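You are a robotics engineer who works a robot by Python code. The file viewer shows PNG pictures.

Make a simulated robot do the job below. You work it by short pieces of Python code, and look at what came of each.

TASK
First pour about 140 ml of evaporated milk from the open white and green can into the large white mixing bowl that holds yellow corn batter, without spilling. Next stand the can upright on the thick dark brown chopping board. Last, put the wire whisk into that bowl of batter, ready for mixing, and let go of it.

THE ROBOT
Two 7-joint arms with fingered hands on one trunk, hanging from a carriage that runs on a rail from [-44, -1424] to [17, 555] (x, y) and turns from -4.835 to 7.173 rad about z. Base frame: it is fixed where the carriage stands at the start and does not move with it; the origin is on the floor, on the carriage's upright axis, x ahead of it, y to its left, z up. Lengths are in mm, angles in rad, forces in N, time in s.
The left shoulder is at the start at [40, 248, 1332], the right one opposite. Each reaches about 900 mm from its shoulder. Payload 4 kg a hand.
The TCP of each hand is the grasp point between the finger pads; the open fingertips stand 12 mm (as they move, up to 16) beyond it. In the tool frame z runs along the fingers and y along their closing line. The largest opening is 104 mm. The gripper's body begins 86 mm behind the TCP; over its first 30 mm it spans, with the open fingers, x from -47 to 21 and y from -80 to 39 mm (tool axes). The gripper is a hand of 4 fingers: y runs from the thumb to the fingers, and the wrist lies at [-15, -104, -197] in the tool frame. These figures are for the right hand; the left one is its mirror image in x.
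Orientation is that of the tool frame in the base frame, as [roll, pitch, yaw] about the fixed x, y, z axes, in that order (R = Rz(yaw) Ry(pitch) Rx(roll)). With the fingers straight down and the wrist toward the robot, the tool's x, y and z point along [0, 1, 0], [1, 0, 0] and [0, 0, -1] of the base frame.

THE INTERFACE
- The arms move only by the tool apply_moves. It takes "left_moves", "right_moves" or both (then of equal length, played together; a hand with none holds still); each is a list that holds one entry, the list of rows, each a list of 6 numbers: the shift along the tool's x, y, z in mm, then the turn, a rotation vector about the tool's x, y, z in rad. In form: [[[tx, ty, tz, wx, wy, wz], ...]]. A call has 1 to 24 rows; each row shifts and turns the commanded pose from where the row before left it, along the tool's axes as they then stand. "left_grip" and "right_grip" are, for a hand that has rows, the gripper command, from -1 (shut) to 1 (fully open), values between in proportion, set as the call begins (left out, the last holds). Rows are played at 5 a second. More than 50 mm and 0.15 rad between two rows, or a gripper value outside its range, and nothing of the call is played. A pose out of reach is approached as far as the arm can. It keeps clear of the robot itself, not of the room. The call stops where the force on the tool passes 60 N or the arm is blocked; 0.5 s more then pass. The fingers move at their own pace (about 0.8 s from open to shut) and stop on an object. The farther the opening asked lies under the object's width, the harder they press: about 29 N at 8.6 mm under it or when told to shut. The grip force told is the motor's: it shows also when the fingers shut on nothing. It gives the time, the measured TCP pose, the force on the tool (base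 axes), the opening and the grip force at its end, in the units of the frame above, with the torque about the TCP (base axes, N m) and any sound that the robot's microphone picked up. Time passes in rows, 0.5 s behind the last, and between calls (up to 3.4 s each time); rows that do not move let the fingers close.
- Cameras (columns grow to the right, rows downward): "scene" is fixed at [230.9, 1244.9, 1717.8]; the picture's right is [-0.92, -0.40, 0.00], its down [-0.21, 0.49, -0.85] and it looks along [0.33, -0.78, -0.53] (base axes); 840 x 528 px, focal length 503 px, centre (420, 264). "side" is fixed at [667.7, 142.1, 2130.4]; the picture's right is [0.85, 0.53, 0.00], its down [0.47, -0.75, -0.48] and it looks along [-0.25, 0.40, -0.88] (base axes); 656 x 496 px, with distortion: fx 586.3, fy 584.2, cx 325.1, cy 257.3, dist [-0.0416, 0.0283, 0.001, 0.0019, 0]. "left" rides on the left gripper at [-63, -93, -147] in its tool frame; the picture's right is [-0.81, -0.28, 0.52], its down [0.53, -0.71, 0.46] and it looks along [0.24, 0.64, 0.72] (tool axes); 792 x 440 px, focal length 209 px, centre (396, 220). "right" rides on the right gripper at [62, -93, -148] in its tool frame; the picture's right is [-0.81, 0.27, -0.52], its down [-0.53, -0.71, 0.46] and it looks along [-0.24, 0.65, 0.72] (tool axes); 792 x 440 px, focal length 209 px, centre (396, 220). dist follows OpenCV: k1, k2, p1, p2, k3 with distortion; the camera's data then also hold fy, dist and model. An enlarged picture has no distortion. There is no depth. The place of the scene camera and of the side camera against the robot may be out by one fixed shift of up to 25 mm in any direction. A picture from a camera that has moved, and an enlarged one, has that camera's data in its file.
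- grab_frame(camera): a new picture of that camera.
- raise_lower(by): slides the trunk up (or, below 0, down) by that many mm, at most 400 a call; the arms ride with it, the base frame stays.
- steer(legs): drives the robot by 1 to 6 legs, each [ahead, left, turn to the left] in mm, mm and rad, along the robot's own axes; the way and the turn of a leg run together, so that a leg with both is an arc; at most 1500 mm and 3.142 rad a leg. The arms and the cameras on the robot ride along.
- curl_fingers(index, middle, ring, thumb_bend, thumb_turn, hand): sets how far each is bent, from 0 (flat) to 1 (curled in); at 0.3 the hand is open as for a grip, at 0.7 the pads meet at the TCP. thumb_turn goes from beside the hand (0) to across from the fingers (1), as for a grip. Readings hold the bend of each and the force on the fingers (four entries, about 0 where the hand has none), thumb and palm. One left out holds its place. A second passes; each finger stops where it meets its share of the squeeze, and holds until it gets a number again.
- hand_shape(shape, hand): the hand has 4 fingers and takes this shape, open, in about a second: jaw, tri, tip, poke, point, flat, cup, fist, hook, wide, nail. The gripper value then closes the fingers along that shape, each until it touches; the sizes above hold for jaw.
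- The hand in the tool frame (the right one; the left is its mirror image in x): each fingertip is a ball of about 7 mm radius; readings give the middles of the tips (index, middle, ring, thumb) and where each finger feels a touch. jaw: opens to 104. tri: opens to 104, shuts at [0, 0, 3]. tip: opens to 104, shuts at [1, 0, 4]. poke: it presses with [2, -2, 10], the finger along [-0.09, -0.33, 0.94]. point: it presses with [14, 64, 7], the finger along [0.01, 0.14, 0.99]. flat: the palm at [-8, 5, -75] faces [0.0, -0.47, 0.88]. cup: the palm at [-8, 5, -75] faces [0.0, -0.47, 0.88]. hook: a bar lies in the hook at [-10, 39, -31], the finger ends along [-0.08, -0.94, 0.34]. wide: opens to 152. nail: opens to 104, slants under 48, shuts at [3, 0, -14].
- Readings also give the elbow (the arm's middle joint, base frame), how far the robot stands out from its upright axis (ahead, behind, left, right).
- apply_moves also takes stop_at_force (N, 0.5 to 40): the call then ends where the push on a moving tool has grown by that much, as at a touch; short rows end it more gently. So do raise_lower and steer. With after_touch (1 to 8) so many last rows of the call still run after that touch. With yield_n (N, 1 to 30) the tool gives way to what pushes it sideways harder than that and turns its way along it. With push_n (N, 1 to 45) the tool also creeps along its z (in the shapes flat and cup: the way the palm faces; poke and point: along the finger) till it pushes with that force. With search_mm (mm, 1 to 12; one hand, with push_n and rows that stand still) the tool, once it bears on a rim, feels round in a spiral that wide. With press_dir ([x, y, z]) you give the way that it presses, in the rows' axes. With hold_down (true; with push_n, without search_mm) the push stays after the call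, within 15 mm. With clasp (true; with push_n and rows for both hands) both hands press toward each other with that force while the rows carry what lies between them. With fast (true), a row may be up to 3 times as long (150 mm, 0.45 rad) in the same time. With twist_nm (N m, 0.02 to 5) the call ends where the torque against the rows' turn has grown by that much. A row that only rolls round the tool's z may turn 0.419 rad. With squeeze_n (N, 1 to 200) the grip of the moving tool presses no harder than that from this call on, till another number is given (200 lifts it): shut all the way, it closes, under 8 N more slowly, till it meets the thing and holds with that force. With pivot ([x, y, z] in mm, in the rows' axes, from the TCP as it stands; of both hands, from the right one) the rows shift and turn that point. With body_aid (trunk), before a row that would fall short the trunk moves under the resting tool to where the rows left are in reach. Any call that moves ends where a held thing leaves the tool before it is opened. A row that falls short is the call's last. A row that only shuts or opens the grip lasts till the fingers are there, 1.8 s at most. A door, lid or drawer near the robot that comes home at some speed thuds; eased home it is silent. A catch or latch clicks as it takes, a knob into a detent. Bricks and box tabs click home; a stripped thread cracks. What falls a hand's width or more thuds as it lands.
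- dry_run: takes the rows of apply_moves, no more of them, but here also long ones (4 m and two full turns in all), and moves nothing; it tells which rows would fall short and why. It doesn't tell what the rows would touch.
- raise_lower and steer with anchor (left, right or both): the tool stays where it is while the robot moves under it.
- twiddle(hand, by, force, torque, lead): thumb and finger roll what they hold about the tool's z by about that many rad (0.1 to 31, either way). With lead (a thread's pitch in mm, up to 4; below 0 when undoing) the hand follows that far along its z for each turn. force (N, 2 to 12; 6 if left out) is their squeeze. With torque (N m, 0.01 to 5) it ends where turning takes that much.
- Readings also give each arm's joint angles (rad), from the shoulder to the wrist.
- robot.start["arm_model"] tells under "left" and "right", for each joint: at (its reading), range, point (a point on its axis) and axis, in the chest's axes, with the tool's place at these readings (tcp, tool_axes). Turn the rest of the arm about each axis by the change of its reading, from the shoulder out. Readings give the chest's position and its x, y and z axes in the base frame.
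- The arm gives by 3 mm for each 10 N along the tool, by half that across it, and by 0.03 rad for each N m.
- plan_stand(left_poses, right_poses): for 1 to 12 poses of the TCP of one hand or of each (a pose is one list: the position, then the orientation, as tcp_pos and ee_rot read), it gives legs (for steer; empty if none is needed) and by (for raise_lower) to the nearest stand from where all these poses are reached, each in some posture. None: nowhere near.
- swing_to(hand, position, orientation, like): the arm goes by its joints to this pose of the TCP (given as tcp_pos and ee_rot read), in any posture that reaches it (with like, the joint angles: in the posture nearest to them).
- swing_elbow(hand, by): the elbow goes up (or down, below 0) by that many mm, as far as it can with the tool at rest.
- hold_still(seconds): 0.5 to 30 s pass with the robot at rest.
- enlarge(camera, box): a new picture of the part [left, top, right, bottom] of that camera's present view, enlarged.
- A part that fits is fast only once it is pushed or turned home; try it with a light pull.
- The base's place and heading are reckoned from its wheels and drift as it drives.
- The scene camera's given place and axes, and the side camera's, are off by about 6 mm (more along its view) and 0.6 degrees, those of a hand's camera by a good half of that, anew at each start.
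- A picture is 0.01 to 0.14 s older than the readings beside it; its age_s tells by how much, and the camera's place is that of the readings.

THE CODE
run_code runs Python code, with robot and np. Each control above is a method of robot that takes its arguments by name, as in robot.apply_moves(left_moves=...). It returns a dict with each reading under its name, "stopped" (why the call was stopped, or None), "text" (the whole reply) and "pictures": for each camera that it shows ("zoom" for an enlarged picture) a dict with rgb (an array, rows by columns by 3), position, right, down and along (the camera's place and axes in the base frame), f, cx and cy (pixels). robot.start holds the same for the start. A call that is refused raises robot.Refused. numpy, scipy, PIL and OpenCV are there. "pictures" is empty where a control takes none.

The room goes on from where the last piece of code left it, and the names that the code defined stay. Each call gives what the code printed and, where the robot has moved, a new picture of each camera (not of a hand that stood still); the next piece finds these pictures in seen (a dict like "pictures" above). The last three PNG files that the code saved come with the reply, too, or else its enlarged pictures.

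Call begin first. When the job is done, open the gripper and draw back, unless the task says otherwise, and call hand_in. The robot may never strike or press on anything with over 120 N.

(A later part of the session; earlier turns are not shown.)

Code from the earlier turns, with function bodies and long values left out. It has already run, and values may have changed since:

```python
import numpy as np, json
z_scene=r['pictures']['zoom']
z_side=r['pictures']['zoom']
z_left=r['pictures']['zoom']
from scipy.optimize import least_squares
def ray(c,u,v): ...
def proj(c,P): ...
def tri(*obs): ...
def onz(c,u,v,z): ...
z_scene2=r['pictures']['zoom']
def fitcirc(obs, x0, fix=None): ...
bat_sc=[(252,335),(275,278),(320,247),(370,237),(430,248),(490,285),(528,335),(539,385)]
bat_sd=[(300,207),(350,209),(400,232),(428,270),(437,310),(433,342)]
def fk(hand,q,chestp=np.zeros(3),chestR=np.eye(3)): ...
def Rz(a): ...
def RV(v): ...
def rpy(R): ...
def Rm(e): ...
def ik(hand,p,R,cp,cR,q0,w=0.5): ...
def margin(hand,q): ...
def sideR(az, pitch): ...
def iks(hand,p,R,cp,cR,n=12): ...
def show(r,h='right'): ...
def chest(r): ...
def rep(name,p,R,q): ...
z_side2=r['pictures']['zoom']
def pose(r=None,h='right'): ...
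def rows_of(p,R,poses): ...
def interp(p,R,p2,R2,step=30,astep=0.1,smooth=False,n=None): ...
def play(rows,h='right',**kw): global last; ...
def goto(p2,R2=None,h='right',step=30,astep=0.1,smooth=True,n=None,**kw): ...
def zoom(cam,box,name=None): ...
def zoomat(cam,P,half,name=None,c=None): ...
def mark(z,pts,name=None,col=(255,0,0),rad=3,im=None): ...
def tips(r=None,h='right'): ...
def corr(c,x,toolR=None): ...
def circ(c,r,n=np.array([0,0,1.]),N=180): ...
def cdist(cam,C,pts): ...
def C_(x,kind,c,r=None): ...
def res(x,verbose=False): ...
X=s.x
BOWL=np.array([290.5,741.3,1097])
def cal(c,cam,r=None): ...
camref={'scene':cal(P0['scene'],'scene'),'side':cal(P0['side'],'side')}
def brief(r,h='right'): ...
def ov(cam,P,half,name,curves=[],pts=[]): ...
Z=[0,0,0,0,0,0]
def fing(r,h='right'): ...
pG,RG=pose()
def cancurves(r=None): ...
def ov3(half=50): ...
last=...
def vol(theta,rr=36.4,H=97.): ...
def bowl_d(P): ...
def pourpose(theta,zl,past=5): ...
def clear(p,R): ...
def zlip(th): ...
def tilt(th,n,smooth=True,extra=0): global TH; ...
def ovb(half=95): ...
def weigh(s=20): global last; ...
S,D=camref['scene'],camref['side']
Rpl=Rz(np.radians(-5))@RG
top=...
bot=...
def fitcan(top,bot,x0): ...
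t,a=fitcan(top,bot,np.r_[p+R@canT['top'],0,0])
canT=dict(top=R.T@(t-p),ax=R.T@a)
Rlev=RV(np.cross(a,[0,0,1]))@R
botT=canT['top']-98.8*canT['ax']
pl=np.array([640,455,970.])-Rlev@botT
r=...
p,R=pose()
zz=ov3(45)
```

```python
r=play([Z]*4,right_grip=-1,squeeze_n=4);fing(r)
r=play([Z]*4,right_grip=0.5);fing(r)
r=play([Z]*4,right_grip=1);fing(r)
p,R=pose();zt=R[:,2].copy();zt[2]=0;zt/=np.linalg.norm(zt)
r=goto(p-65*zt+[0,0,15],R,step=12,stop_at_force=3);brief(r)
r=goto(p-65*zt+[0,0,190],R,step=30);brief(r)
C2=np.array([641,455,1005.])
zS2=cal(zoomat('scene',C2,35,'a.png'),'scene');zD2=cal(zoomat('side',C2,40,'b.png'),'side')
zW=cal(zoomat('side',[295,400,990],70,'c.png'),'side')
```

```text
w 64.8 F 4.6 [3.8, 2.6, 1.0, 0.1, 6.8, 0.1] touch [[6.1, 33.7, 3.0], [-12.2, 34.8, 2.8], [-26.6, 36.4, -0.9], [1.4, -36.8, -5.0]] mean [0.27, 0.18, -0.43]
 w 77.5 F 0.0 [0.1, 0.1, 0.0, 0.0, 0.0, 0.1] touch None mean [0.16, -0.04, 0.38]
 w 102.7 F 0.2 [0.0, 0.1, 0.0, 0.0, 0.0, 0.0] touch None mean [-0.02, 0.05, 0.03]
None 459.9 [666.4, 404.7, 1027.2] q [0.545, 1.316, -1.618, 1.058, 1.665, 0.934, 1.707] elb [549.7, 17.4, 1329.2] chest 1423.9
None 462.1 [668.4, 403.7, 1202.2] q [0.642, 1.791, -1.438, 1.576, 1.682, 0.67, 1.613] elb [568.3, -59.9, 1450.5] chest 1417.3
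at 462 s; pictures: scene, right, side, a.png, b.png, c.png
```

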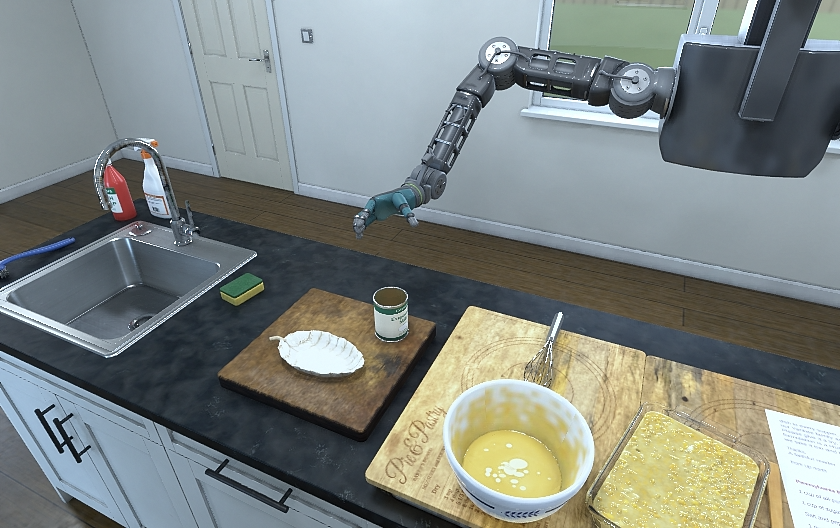

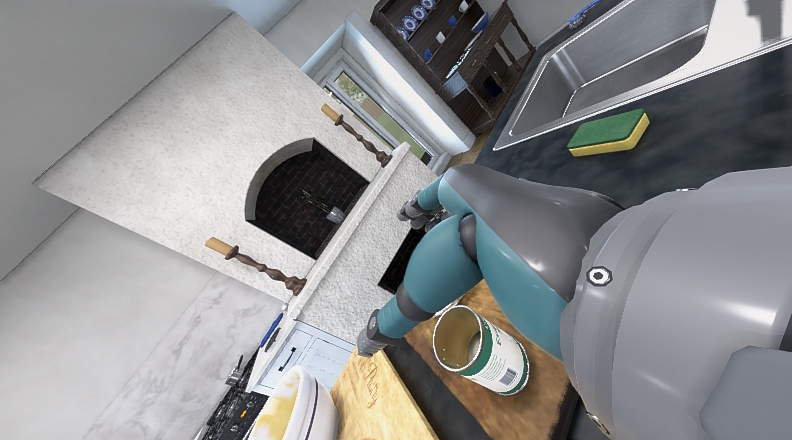

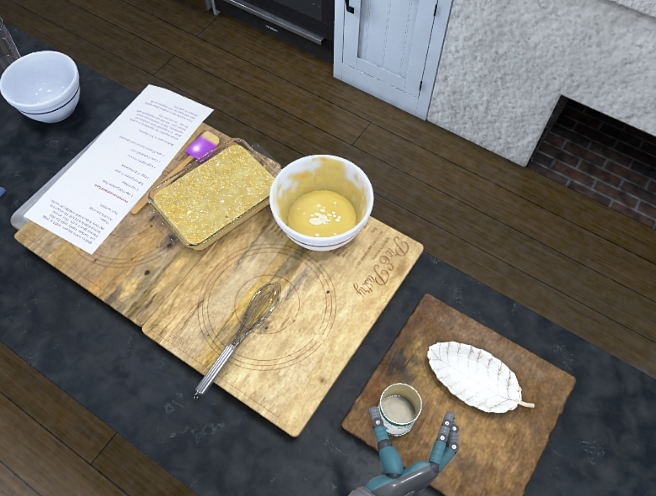

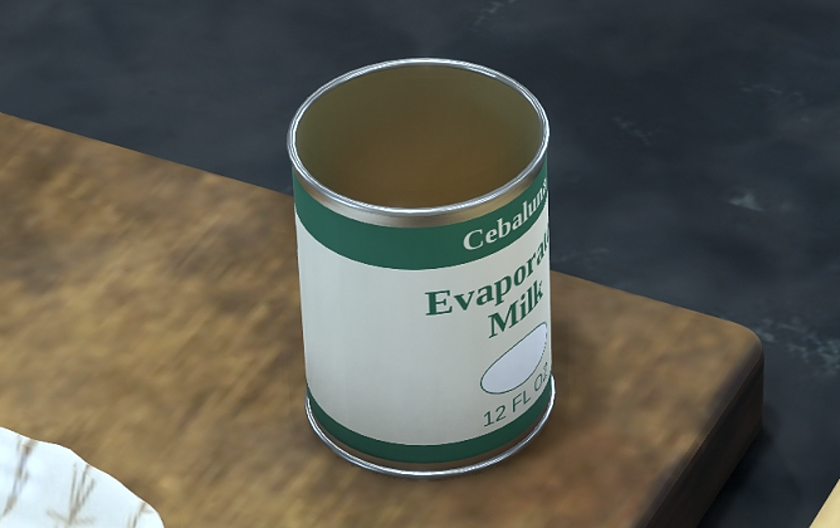

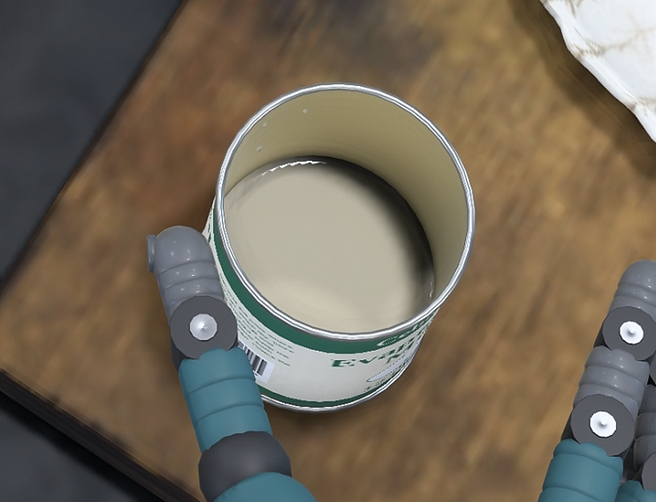

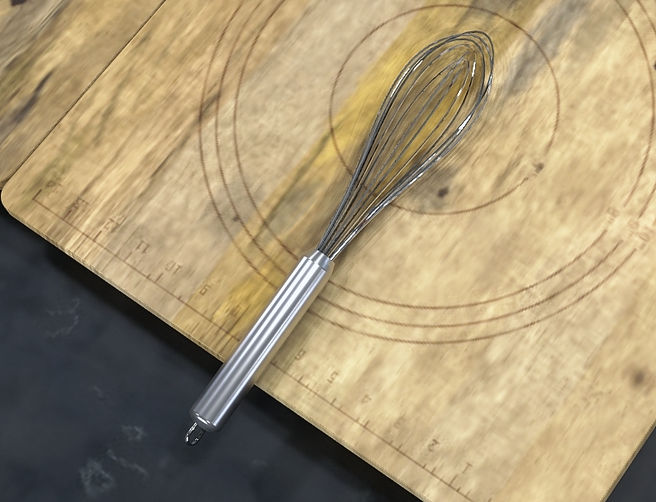

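```python
rimD=[(215,205),(237,138),(285,96),(342,83),(410,103),(460,155),(475,220),(455,285),(410,325),(350,338),(280,315),(232,265)]
rimS=[(287,148),(310,92),(360,66),(425,57),(490,70),(535,98),(551,135),(530,178),(480,204),(410,215),(350,207),(305,183)]
mk=[(226,195),(260,169),(300,157),(335,157),(380,175),(415,210),(434,255),(436,285)]
s=least_squares(lambda x:np.r_[cdist(zD2,circ(x[:3],38.4),rimD),cdist(zS2,circ(x[:3],38.4),rimS),cdist(zD2,circ([x[0],x[1],x[3]],36.4),mk)],[641,455,1053,980])
print(s.x,'depth',s.x[2]-s.x[3],'poured ml',(s.x[2]-s.x[3]-38.0)*np.pi*36.4**2/1000,np.round(s.fun,1))
zs_=cal(z_scene,'scene');zd_=cal(z_side,'side');zl_=C_(X,'l',z_left)
neck=tri((zs_,526,285),(zd_,211,266),(zl_,425,310),(zW,322,256));print('neck',neck)
end=tri((zs_,560,195),(zd_,108,412),(zl_,592,258),(zW,205,418));print('end',end)
tip=tri((zd_,355,72),(zl_,223,373),(zW,485,34));print('tip',tip)
zb=cal(zoom('scene',[420,360,620,528],'a.png'),'scene');zb2=cal(zoom('side',[250,140,400,270],'b.png'),'side')
print('batter before',fitcirc([(cal(z_scene2,'scene'),bat_sc),(cal(z_side2,'side'),bat_sd)],[300,700,1000,70])[0])
zoomat('scene',[295,400,990],50,'c.png');
```

```text
[ 641.005  454.743 1052.694  978.933] depth 73.7611055017777 poured ml 148.85505101238738 [ 0.9 -2.6 -3.  -1.8 -0.7  0.3 -1.2 -1.9 -2.4 -2.5 -2.8 -0.5 -2.2  1.4  1.7  1.4 -0.5  0.5  2.9  3.8  0.8 -0.2  0.3  0.3 -0.4 -2.1 -2.2 -0.3  0.8
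  1.2  1.8  1.8]
neck (array([294.896, 395.334, 995.114]), [0.2, 0.8, 1.3, 1.0])
end (array([291.927, 285.116, 984.19 ]), [0.5, 0.8, 2.0, 0.8])
tip (array([ 302.99 ,  551.597, 1019.377]), [0.1, 0.2, 0.2])
batter before [ 290.453  741.935 1003.153   71.562]
at 462 s; pictures: a.png, b.png, c.png
```

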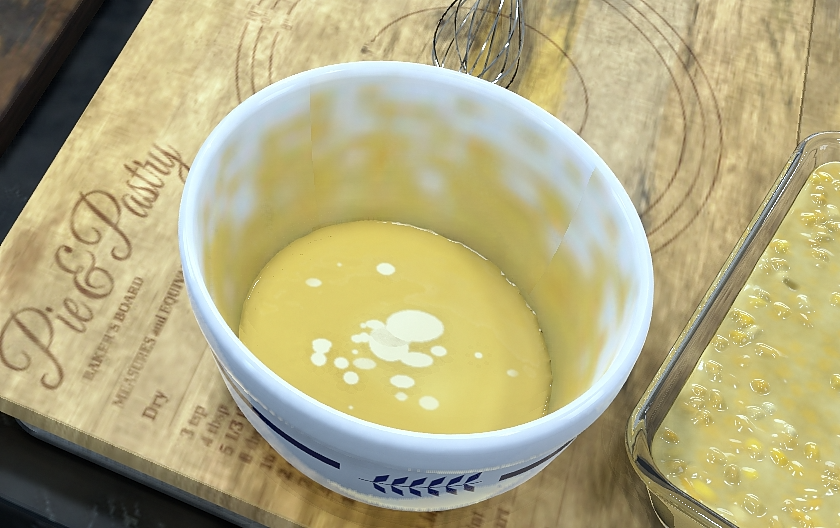

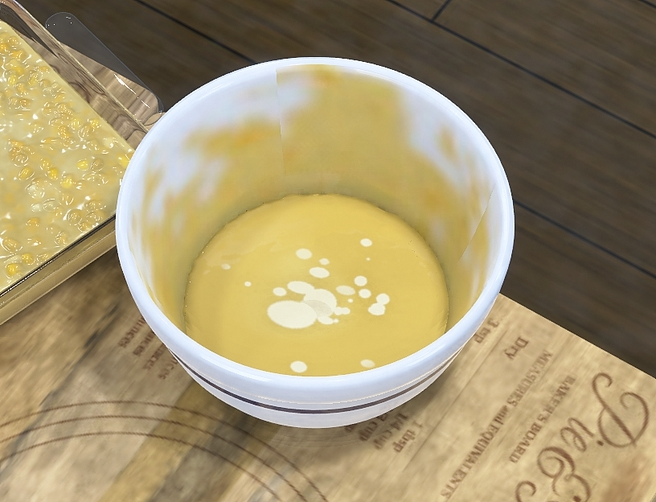

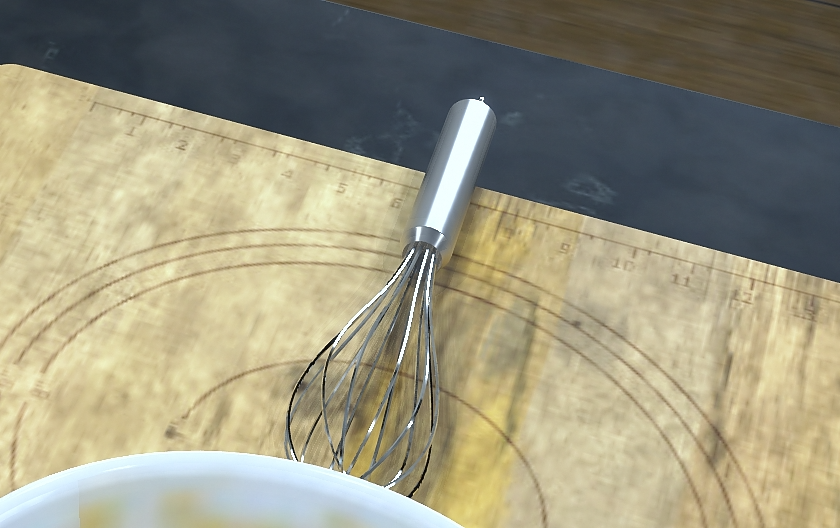

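```python
E0=np.array([291.9,283.5,984.2]);wdir=np.array([3.5,112,11.2]);wdir/=np.linalg.norm(wdir)
def whiskR(w,roll=0):
    x=-np.array(w)/np.linalg.norm(w);z=np.array([0,0,-1.]);z=z-x*(x@z);z/=np.linalg.norm(z);y=np.cross(z,x)
    c,s=np.cos(roll),np.sin(roll)
    return np.stack([x,c*y-s*z,c*z+s*y],1)
RW=whiskR(wdir);GW=E0+22*wdir-2*RW[:,2]
print(RW,GW)
cp,cR=chest(last);q=np.array(last['right_joint angles'])
p,R=pose()
for i,(a,b) in enumerate(interp(p,R,GW+[0,0,190],RW,n=5)): q=rep('to%d'%i,a,b,q)
q=rep('grasp',GW,RW,q);qg=q
def wv(phi,el): return np.array([np.cos(np.radians(phi))*np.cos(np.radians(el)),np.sin(np.radians(phi))*np.cos(np.radians(el)),-np.sin(np.radians(el))])
for dy in (0,100,160):
  cp=np.array(last['chest position'])+[3,dy,0]
  for phi,roll in [(90,0),(70,10),(55,15),(45,20)]:
    w=wv(phi,35);B=np.r_[BOWL[:2],1014]+40*wv(phi,0)
    rep('dy%d phi%d'%(dy,phi),B-210*w,whiskR(w,np.radians(roll)),qg)
```

```text
[[-0.031 -1.     0.003]
 [-0.995  0.031  0.099]
 [-0.099  0.    -0.995]] [292.578 305.181 988.378]
to0 [ 0.576  1.774 -1.416  1.536  1.198  0.905  1.568] err 0.0 elb [ 569.  -54. 1450.] wr [ 673.  175. 1202.] m 0.79
to1 [ 0.548  1.779 -1.305  1.554  0.74   0.986  1.462] err 0.0 elb [ 569.  -51. 1454.] wr [ 666.  200. 1226.] m 0.79
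to2 [ 0.513  1.805 -1.11   1.684  0.256  0.942  1.419] err 0.0 elb [ 567.  -50. 1466.] wr [ 621.  241. 1274.] m 0.76
to3 [ 0.424  1.804 -0.822  1.9   -0.308  0.862  1.559] err 0.0 elb [ 566.  -41. 1474.] wr [ 530.  279. 1330.] m 0.61
to4 [ 0.556  1.577 -0.678  2.134 -1.099  1.047  1.994] err 0.1 elb [ 568.   -9. 1415.] wr [ 397.  297. 1376.] m 0.38
grasp [ 0.357  1.329 -0.876  1.9   -1.325  0.818  1.792] err 0.0 elb [ 552.   15. 1330.] wr [ 397.  297. 1186.] m 0.61
dy0 phi90 [ 1.4    0.321 -1.149  0.183 -1.352  1.726  1.73 ] err 90.5 elb [ 312.  267. 1376.] wr [ 382.  610. 1331.] m 0.15
dy0 phi70 [ 1.319  0.34  -0.932  0.183 -1.24   1.538  2.023] err 54.4 elb [ 322.  262. 1357.] wr [ 402.  599. 1292.] m 0.15
dy0 phi55 [ 1.279  0.324 -0.887  0.185 -1.147  1.354  2.163] err 25.4 elb [ 317.  261. 1345.] wr [ 392.  597. 1268.] m 0.15
dy0 phi45 [ 1.237  0.307 -0.774  0.201 -1.16   1.208  2.226] err 4.2 elb [ 314.  259. 1335.] wr [ 382.  594. 1250.] m 0.17
dy100 phi90 [ 1.34   0.33  -0.998  0.185 -1.473  1.955  1.739] err 23.6 elb [ 317.  364. 1361.] wr [ 392.  703. 1301.] m 0.05
dy100 phi70 [ 1.139  0.539 -0.907  0.599 -1.159  1.652  2.187] err 0.2 elb [ 384.  328. 1313.] wr [ 413.  677. 1270.] m 0.36
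dy100 phi55 [ 0.96   0.711 -0.865  1.004 -1.074  1.247  2.463] err 0.1 elb [ 434.  282. 1284.] wr [ 400.  633. 1260.] m 0.54
dy100 phi45 [ 0.852  0.79  -0.846  1.211 -1.074  0.935  2.608] err 0.0 elb [ 455.  255. 1272.] wr [ 384.  600. 1248.] m 0.39
dy160 phi90 [ 1.165  0.591 -1.024  0.722 -1.263  1.948  1.997] err 0.1 elb [ 397.  383. 1320.] wr [ 395.  734. 1287.] m 0.06
dy160 phi70 [ 0.949  0.798 -0.896  1.104 -1.054  1.511  2.35 ] err 0.1 elb [ 456.  327. 1291.] wr [ 413.  677. 1270.] m 0.50
dy160 phi55 [ 0.808  0.907 -0.847  1.349 -1.025  1.125  2.548] err 0.0 elb [ 483.  291. 1281.] wr [ 400.  633. 1260.] m 0.45
dy160 phi45 [ 0.715  0.97  -0.834  1.506 -1.043  0.816  2.673] err 0.0 elb [ 497.  268. 1278.] wr [ 384.  600. 1248.] m 0.33
at 462 s; pictures: none, as the robot has not moved
```

```python
r=goto(GW+[0,0,200],RW,n=24);brief(r)
r=play([Z]*4,right_grip=0.05,squeeze_n=200);print(r['right_width'],r['right_fingertips'])
r=goto(GW+[0,0,50],RW,step=25);brief(r)
r=goto(GW+[0,0,50],RW,n=2);brief(r)
axis=[E0+s*wdir for s in (0,22,56,112,270)]
ov('scene',GW+[0,20,30],45,'a.png',[],np.vstack([tips(),axis]));ov('side',GW+[0,20,30],50,'b.png',[],np.vstack([tips(),axis]));zr=ov('right',GW+[0,20,0],90,'c.png',[],np.vstack([tips(),axis]))
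```

```text
Traceback (most recent call last):
  File "code33", line 2, in <module>
    r=goto(GW+[0,0,200],RW,n=24);brief(r)
  File "code9", line 26, in goto
    return play(rows_of(p,R,interp(p,R,p2,R2,step,astep,smooth,n)),h,**kw)
  File "code9", line 20, in play
    r=robot.apply_moves(**{h+'_moves':[rows[i:i+24]]},**kw);last=r
Refused: row 9 steps farther than a row can; nothing moved
at 462 s; pictures: scene, side
```

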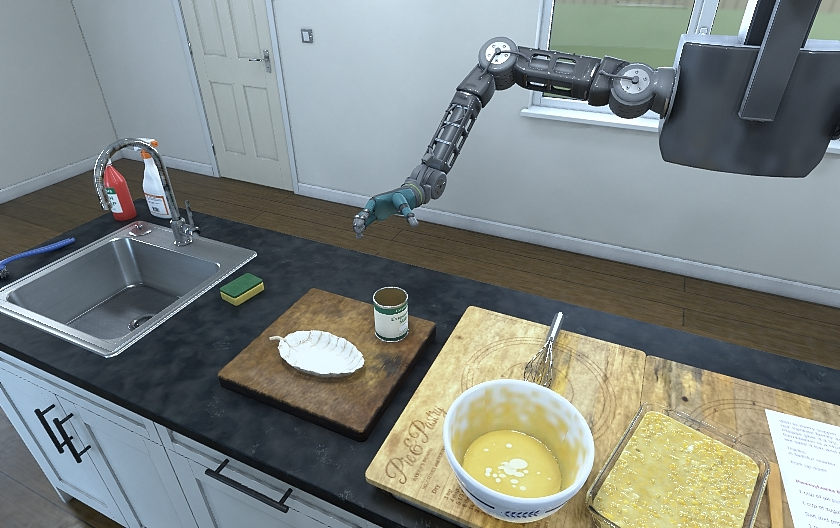

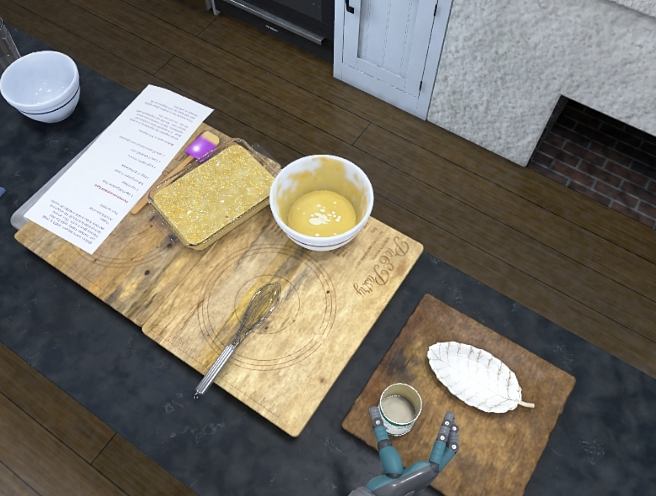

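```python
r=goto(GW+[0,0,200],RW,smooth=False,astep=0.1);brief(r)
r=play([Z]*4,right_grip=0.05,squeeze_n=200);print(r['right_width'],r['right_fingertips'])
r=goto(GW+[0,0,50],RW,step=25);brief(r)
r=goto(GW+[0,0,50],RW,n=2);brief(r)
axis=[E0+s*wdir for s in (0,22,56,112,270)]
ov('scene',GW+[0,20,30],45,'a.png',[],np.vstack([tips(),axis]));ov('side',GW+[0,20,30],50,'b.png',[],np.vstack([tips(),axis]));zr=ov('right',GW+[0,20,0],90,'c.png',[],np.vstack([tips(),axis]))
```

```text
None 468.9 [292.3, 305.1, 1190.9] q [0.407, 1.593, -0.499, 2.14, -1.073, 1.059, 2.004] elb [567.7, -12.9, 1423.0] chest 1416.9
53.9 [[6.2, 33.4, 4.1], [-11.8, 34.1, 4.1], [-26.7, 35.2, 0.4], [0.2, -35.5, 2.9]]
None 473.1 [293.4, 305.7, 1036.7] q [0.25, 1.388, -0.67, 1.988, -1.307, 0.894, 1.854] elb [561.4, 4.1, 1348.5] chest 1416.9
None 473.7 [291.7, 305.3, 1040.2] q [0.251, 1.393, -0.667, 1.997, -1.307, 0.894, 1.861] elb [559.5, 2.6, 1350.1] chest 1416.9
at 474 s; pictures: scene, right, side, a.png, b.png, c.png
```

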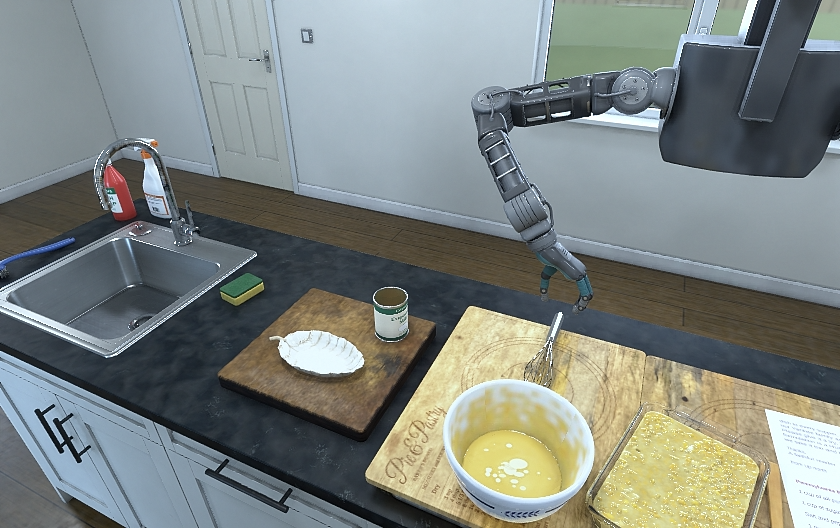

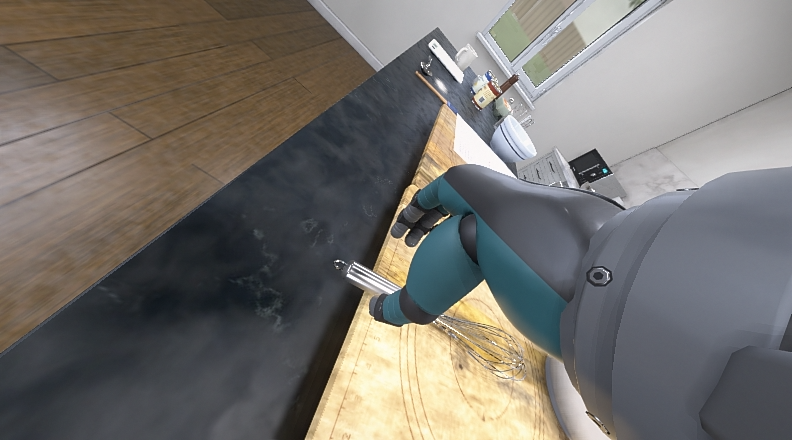

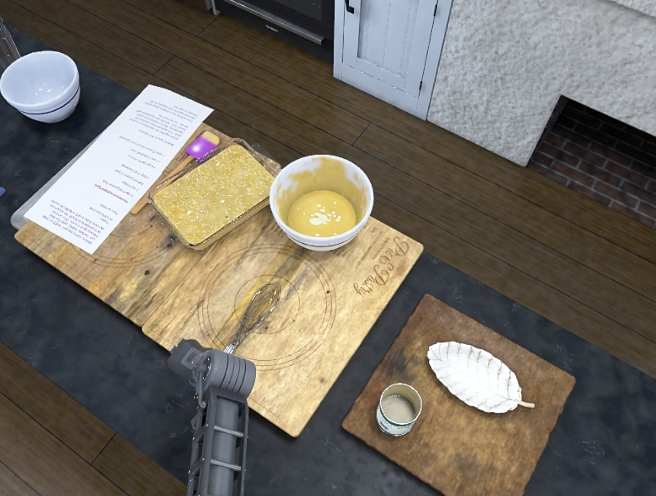

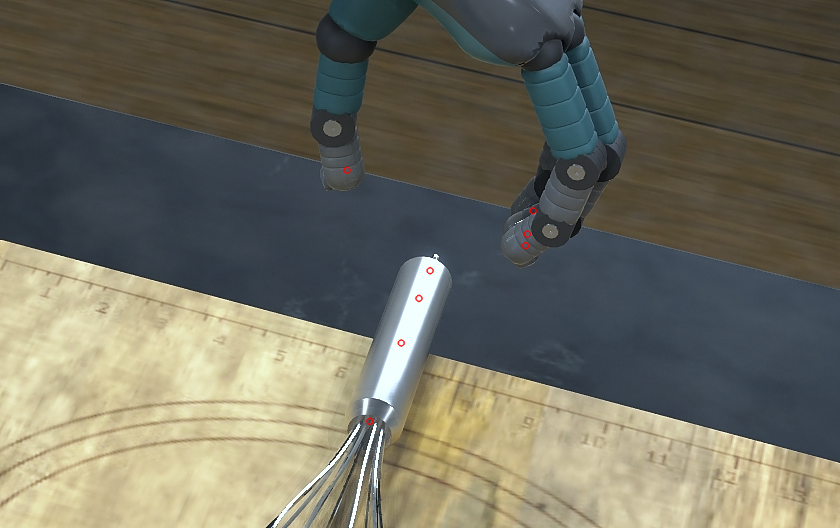

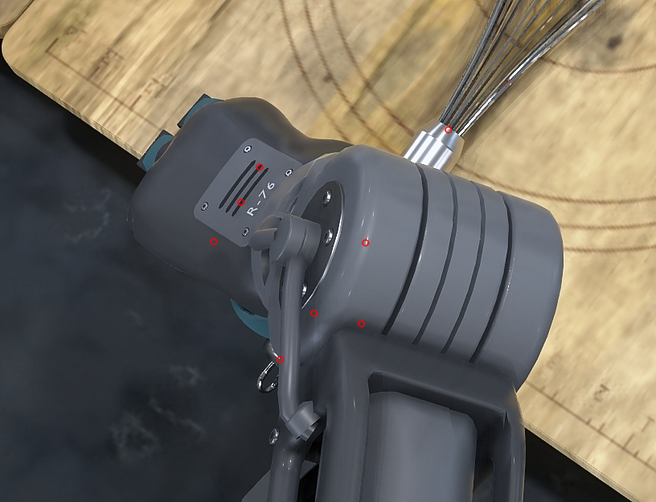

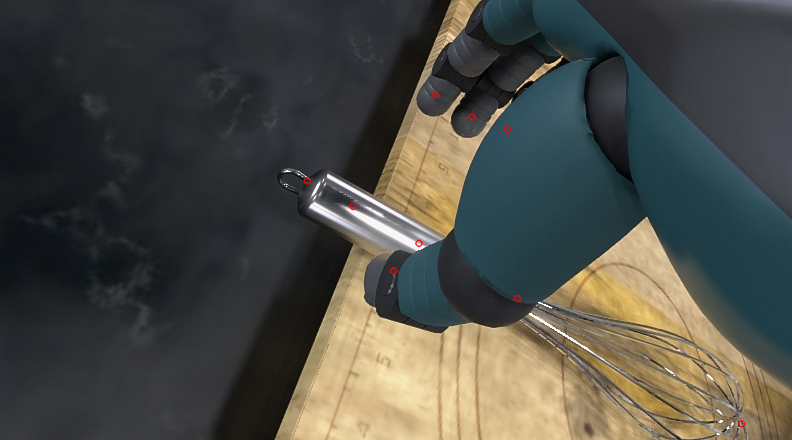

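```python
r=goto(GW+[0,0,12],RW,step=10,stop_at_force=3);brief(r)
r=goto(GW,RW,n=6,stop_at_force=3);brief(r)
r=play([Z]*3,right_grip=-0.3);fing(r);print(r['right_fingertips'])
r=play([Z]*6,right_grip=-1,squeeze_n=5);fing(r);print(r['right_fingertips'])
ov('scene',GW+[0,20,20],35,'a.png',[],np.vstack([tips(),axis]));zr=ov('right',GW+[0,20,0],110,'c.png',[],np.vstack([tips(),axis]))
```

```text
None 475.9 [293.4, 307.2, 1000.7] q [0.227, 1.325, -0.702, 1.923, -1.346, 0.862, 1.819] elb [551.4, 3.8, 1325.0] chest 1416.9
None 477.4 [291.0, 303.7, 987.3] q [0.22, 1.3, -0.716, 1.904, -1.363, 0.855, 1.801] elb [550.8, 6.8, 1318.4] chest 1416.9
 w 37.1 F 0.1 [0.0, 0.0, 0.0, 0.1, 0.0, 0.1] touch None mean [-0.22, 0.02, 0.06]
[[6.2, 25.3, 3.3], [-10.8, 25.9, 4.5], [-27.5, 26.1, 0.5], [0.0, -25.9, 2.8]]
 w 15.3 F 5.1 [3.2, 1.8, 0.7, 0.1, 5.7, 0.0] touch [[5.2, 8.4, 3.3], [-11.3, 7.3, 4.2], [-27.2, 7.1, 1.8], [0.1, -12.8, 4.1]] mean [0.01, -0.06, 0.35]
[[6.6, 13.2, 3.6], [-11.0, 12.4, 3.8], [-27.8, 12.2, 0.4], [0.7, -19.5, 2.2]]
at 481 s; pictures: scene, right, side, a.png, c.png
```

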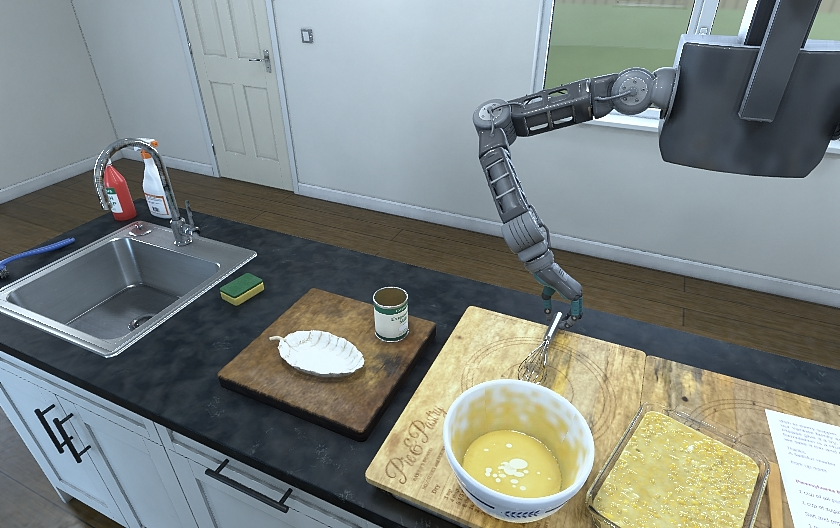

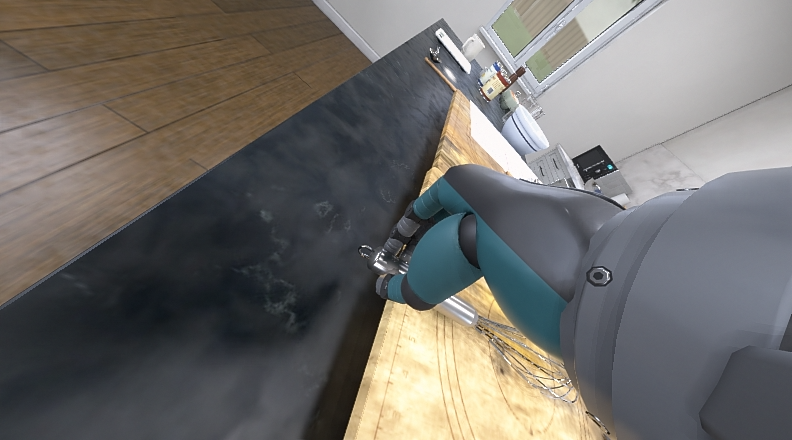

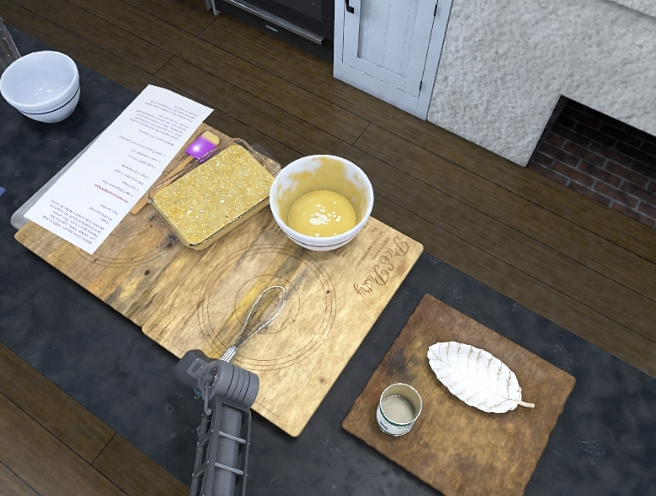

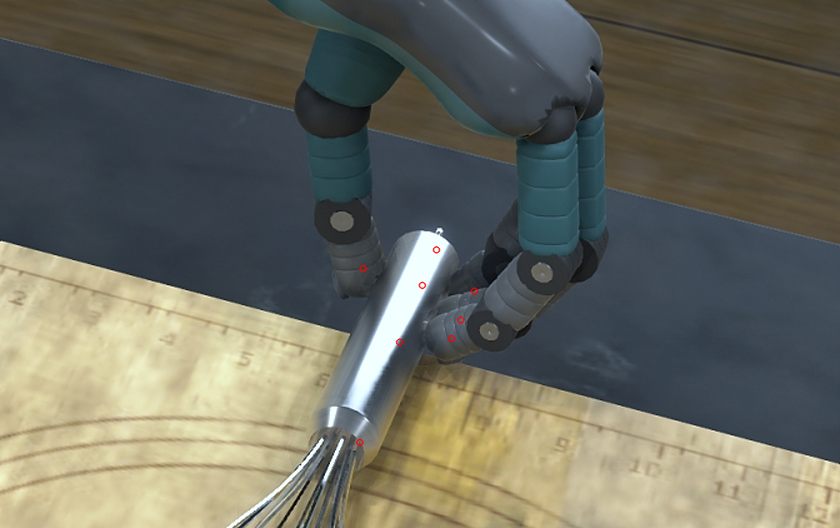

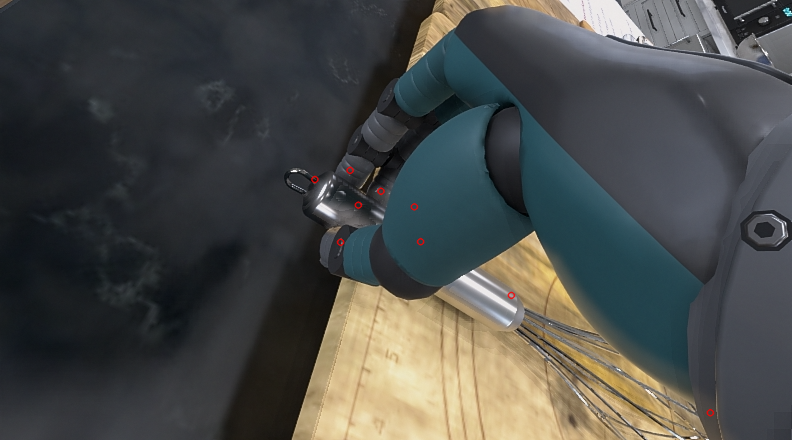

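```python
r=play([Z]*6,right_grip=-1,squeeze_n=20);fing(r);print(r['right_fingertips'])
p,R=pose()
r=goto(p+[0,0,30],R,step=6);brief(r);fing(r)
w=weigh(10);fing(last);print(last['right_ft_torque'])
P=p+[10,120,50]
zz=[ov('scene',P,55,'a.png'),ov('side',P,70,'b.png'),ov('right',P-[0,50,20],130,'c.png')]
```

```text
w 13.2 F 19.9 [11.9, 5.6, 2.0, 0.0, 19.6, 0.0] touch [[5.2, 9.3, 3.4], [-10.8, 8.1, 3.5], [-27.0, 6.1, 1.1], [1.0, -11.9, 2.5]] mean [0.19, -0.31, 0.13]
[[4.8, 12.9, 3.8], [-11.0, 13.6, 2.8], [-27.9, 10.3, 0.2], [1.2, -16.7, 2.8]]
None 484.0 [291.5, 301.7, 1019.5] q [0.232, 1.361, -0.689, 1.965, -1.326, 0.871, 1.838] elb [555.7, 1.9, 1337.3] chest 1416.9
 w 13.2 F 19.7 [12.2, 5.7, 1.4, 0.1, 19.4, 0.1] touch [[4.9, 9.1, 3.1], [-11.1, 7.8, 3.9], [-26.0, 6.2, 2.6], [-0.5, -11.8, 2.6]] mean None
  mean [-0.01, -0.03, -0.71]
 w 12.2 F 19.8 [11.5, 6.4, 0.9, 0.1, 18.6, 0.1] touch [[6.4, 9.4, 4.4], [-9.8, 7.1, 5.5], [-26.7, 5.7, 3.2], [0.0, -12.5, 3.9]] mean [-0.01, -0.03, -0.71]
[-0.03, 0.0, -0.01]
at 494 s; pictures: scene, right, side, a.png, b.png, c.png
```

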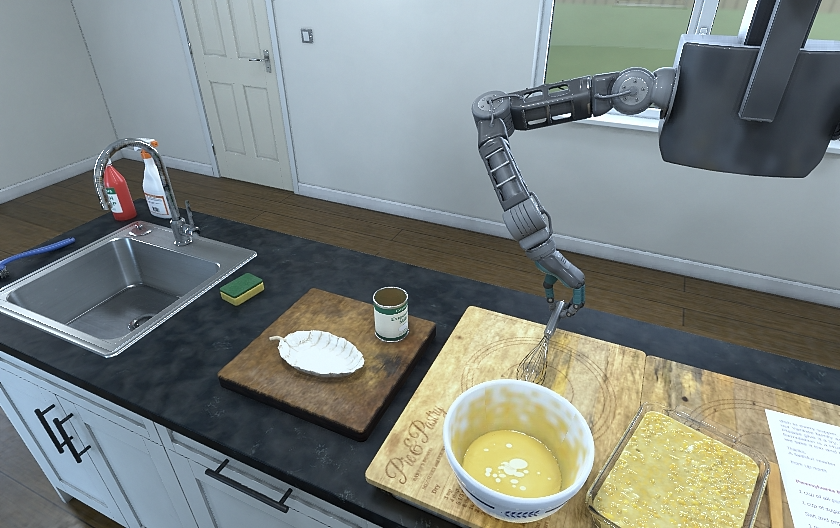

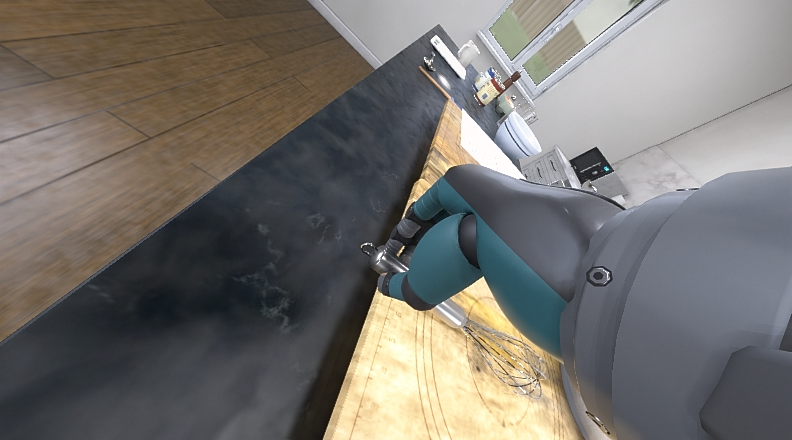

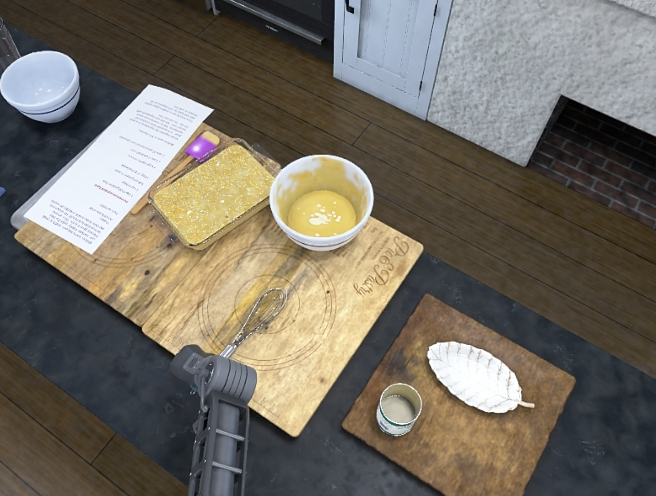

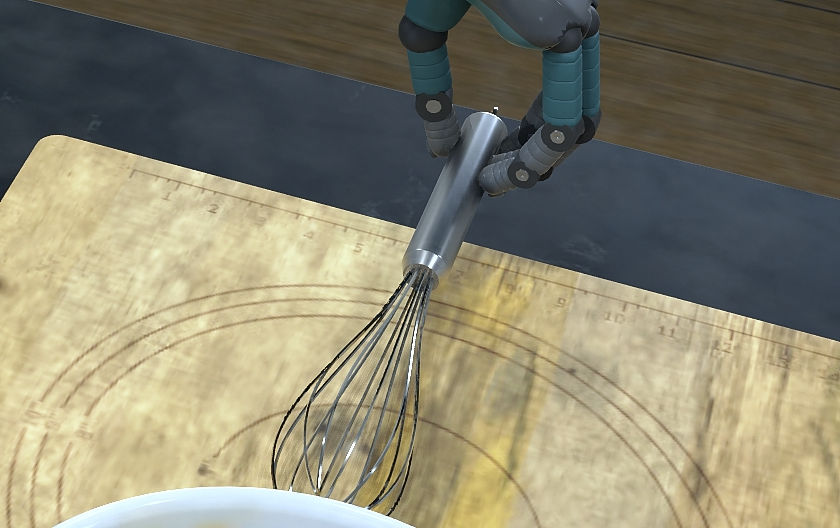

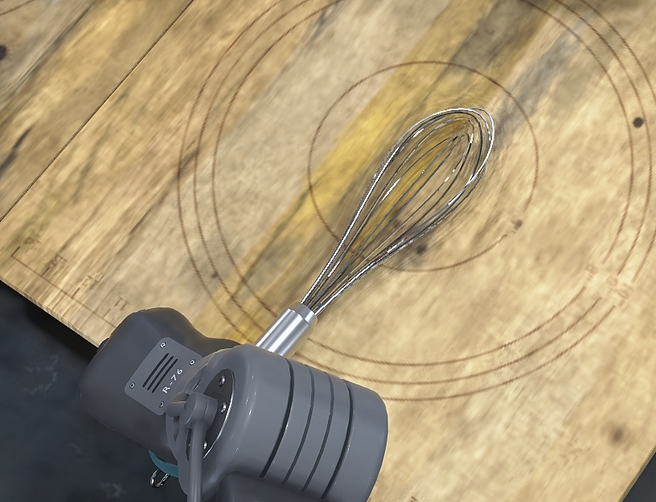

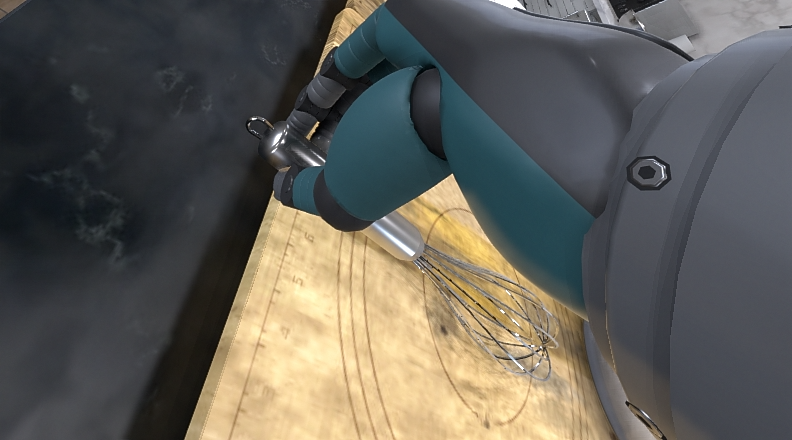

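```python
nk=tri((zz[0],422,272),(zz[1],308,309),(zz[2],417,256));print('neck',nk)
tp=tri((zz[1],488,112),(zz[2],551,365));print('tip',tp)
en=tri((zz[0],487,125),(zz[2],270,138));print('end',en)
def torque(n=40):
    global last
    T=[];F=[]
    for i in range(n):
        r=robot.hold_still(seconds=0.5);T.append(r['right_ft_torque'])
    last=r;T=np.array(T);print('torque',T.mean(0),'+-',T.std(0)/np.sqrt(n));return T.mean(0)
T=torque(30);fing(last)
zz2=[ov('scene',P,55,'a.png'),ov('right',P-[0,50,20],130,'c.png')]
```

```text
neck (array([ 304.119,  396.498, 1011.635]), [2.7, 2.2, 4.4])
tip (array([ 321.877,  552.805, 1005.103]), [3.1, 3.1])
end (array([ 294.334,  284.829, 1015.793]), [1.1, 1.1])
torque [-0.005  0.003  0.006] +- [0.003 0.004 0.003]
 w 12.0 F 20.0 [11.7, 6.9, 0.9, 0.0, 19.2, 0.0] touch [[5.2, 9.2, 3.3], [-10.6, 7.9, 4.5], [-27.6, 5.7, 3.3], [0.0, -12.4, 3.7]] mean [-0.33, 0.19, -0.7]
at 509 s; pictures: scene, side, a.png, c.png
```

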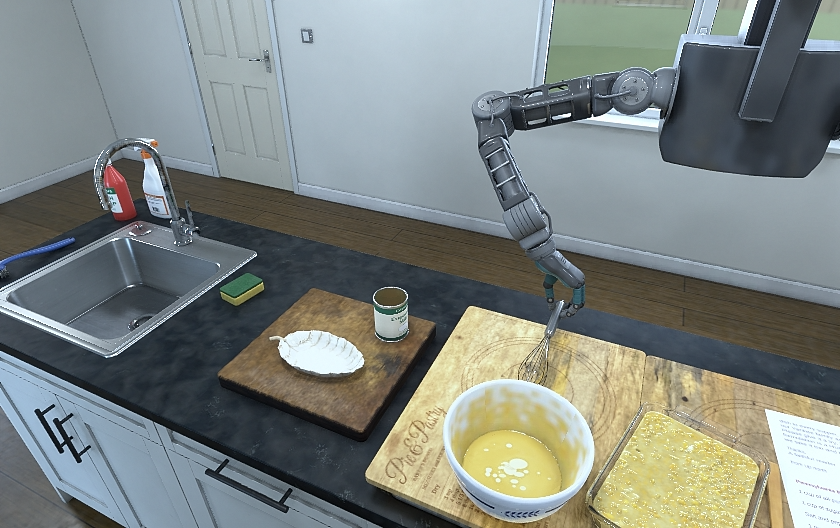

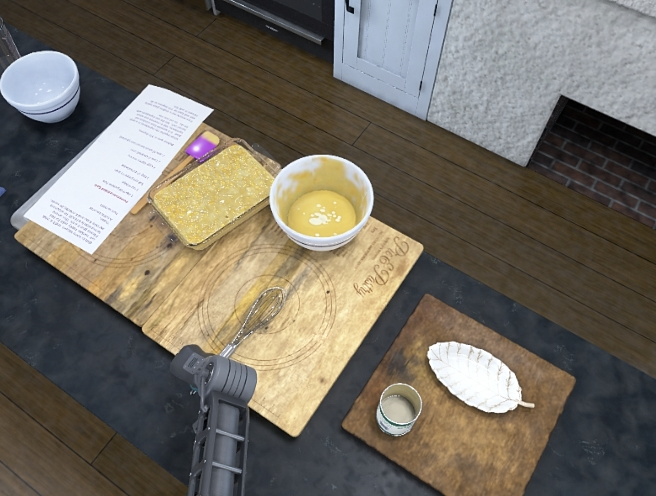

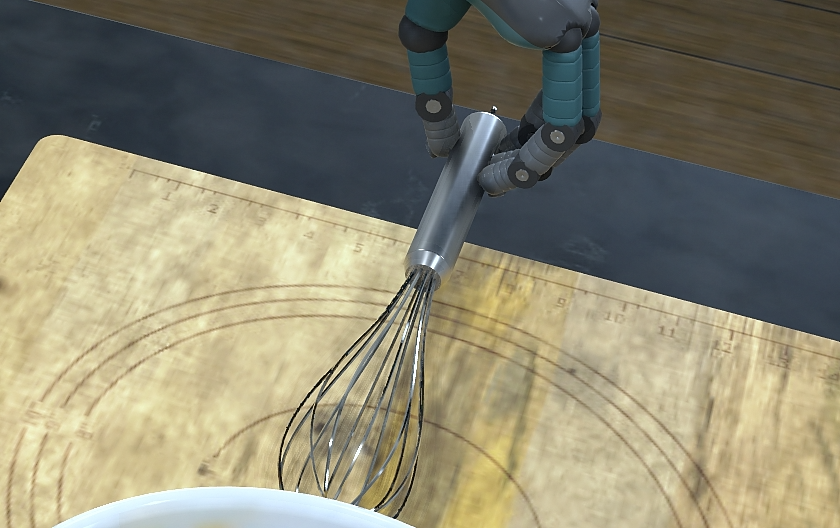

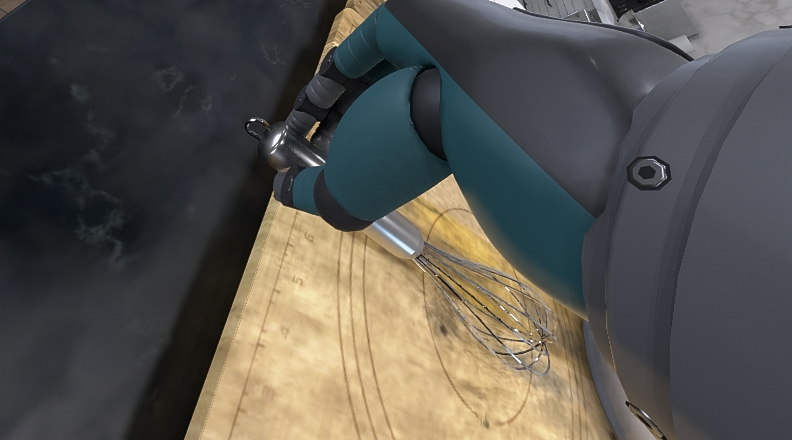

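```python
p,R=pose()
r=goto(p-[0,0,24],R,step=6,stop_at_force=2);brief(r)
if not r['stopped']:
    r=goto(p-[0,0,34],R,n=10,smooth=False,stop_at_force=1.5);brief(r)
w=weigh(2);fing(last)
r=play([Z]*4,right_grip=-1,squeeze_n=3);fing(r)
r=play([Z]*4,right_grip=-0.4);fing(r)
r=play([Z]*3,right_grip=0.0)
p,R=pose();r=goto(p+[0,0,60],R,step=15);brief(r)
weigh(3)
P=np.array([300,400,1000.])
zz=[ov('scene',P,50,'a.png'),ov('side',P,70,'b.png'),ov('right',P-[0,30,0],110,'c.png')]
```

```text
None 511.0 [292.2, 304.0, 993.1] q [0.225, 1.312, -0.712, 1.916, -1.36, 0.862, 1.812] elb [551.7, 6.6, 1323.1] chest 1416.9
STOPPED stopped in row 10 (right hand): the force on the tool changed by as much as was asked; the commanded pose now lies on the row's line, as far along as the tool got
stopped in row 10 (right hand): the force on the tool changed by as much as was asked; the commanded pose now lies on the row's line, as far along as the tool got 513.4 [291.2, 301.4, 987.8] q [0.22, 1.306, -0.719, 1.911, -1.368, 0.855, 1.81] elb [548.4, 7.3, 1318.2] chest 1416.9
  mean [-0.03, -0.37, 0.55]
 w 12.1 F 20.0 [11.4, 7.1, 1.9, 0.1, 19.8, 0.1] touch [[5.8, 8.3, 3.8], [-10.3, 8.1, 4.1], [-27.1, 5.3, 2.0], [-0.4, -12.8, 4.0]] mean [-0.03, -0.37, 0.55]
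 w 14.6 F 2.9 [2.8, 1.7, 0.6, 0.1, 5.1, 0.0] touch [[6.0, 8.2, 4.1], [-9.7, 6.5, 3.9], [-28.1, 5.4, 2.2], [-0.8, -13.1, 3.8]] mean [-0.01, 0.1, 0.43]
 w 30.8 F 0.1 [0.1, 0.1, 0.1, 0.0, 0.1, 0.0] touch None mean [-0.21, 0.03, 0.29]
None 521.2 [290.5, 301.7, 1047.9] q [0.25, 1.417, -0.66, 2.019, -1.29, 0.883, 1.871] elb [558.1, -1.6, 1359.8] chest 1416.9
  mean [-0.1, -0.1, -0.01]
at 524 s; pictures: scene, right, side, a.png, b.png, c.png
```

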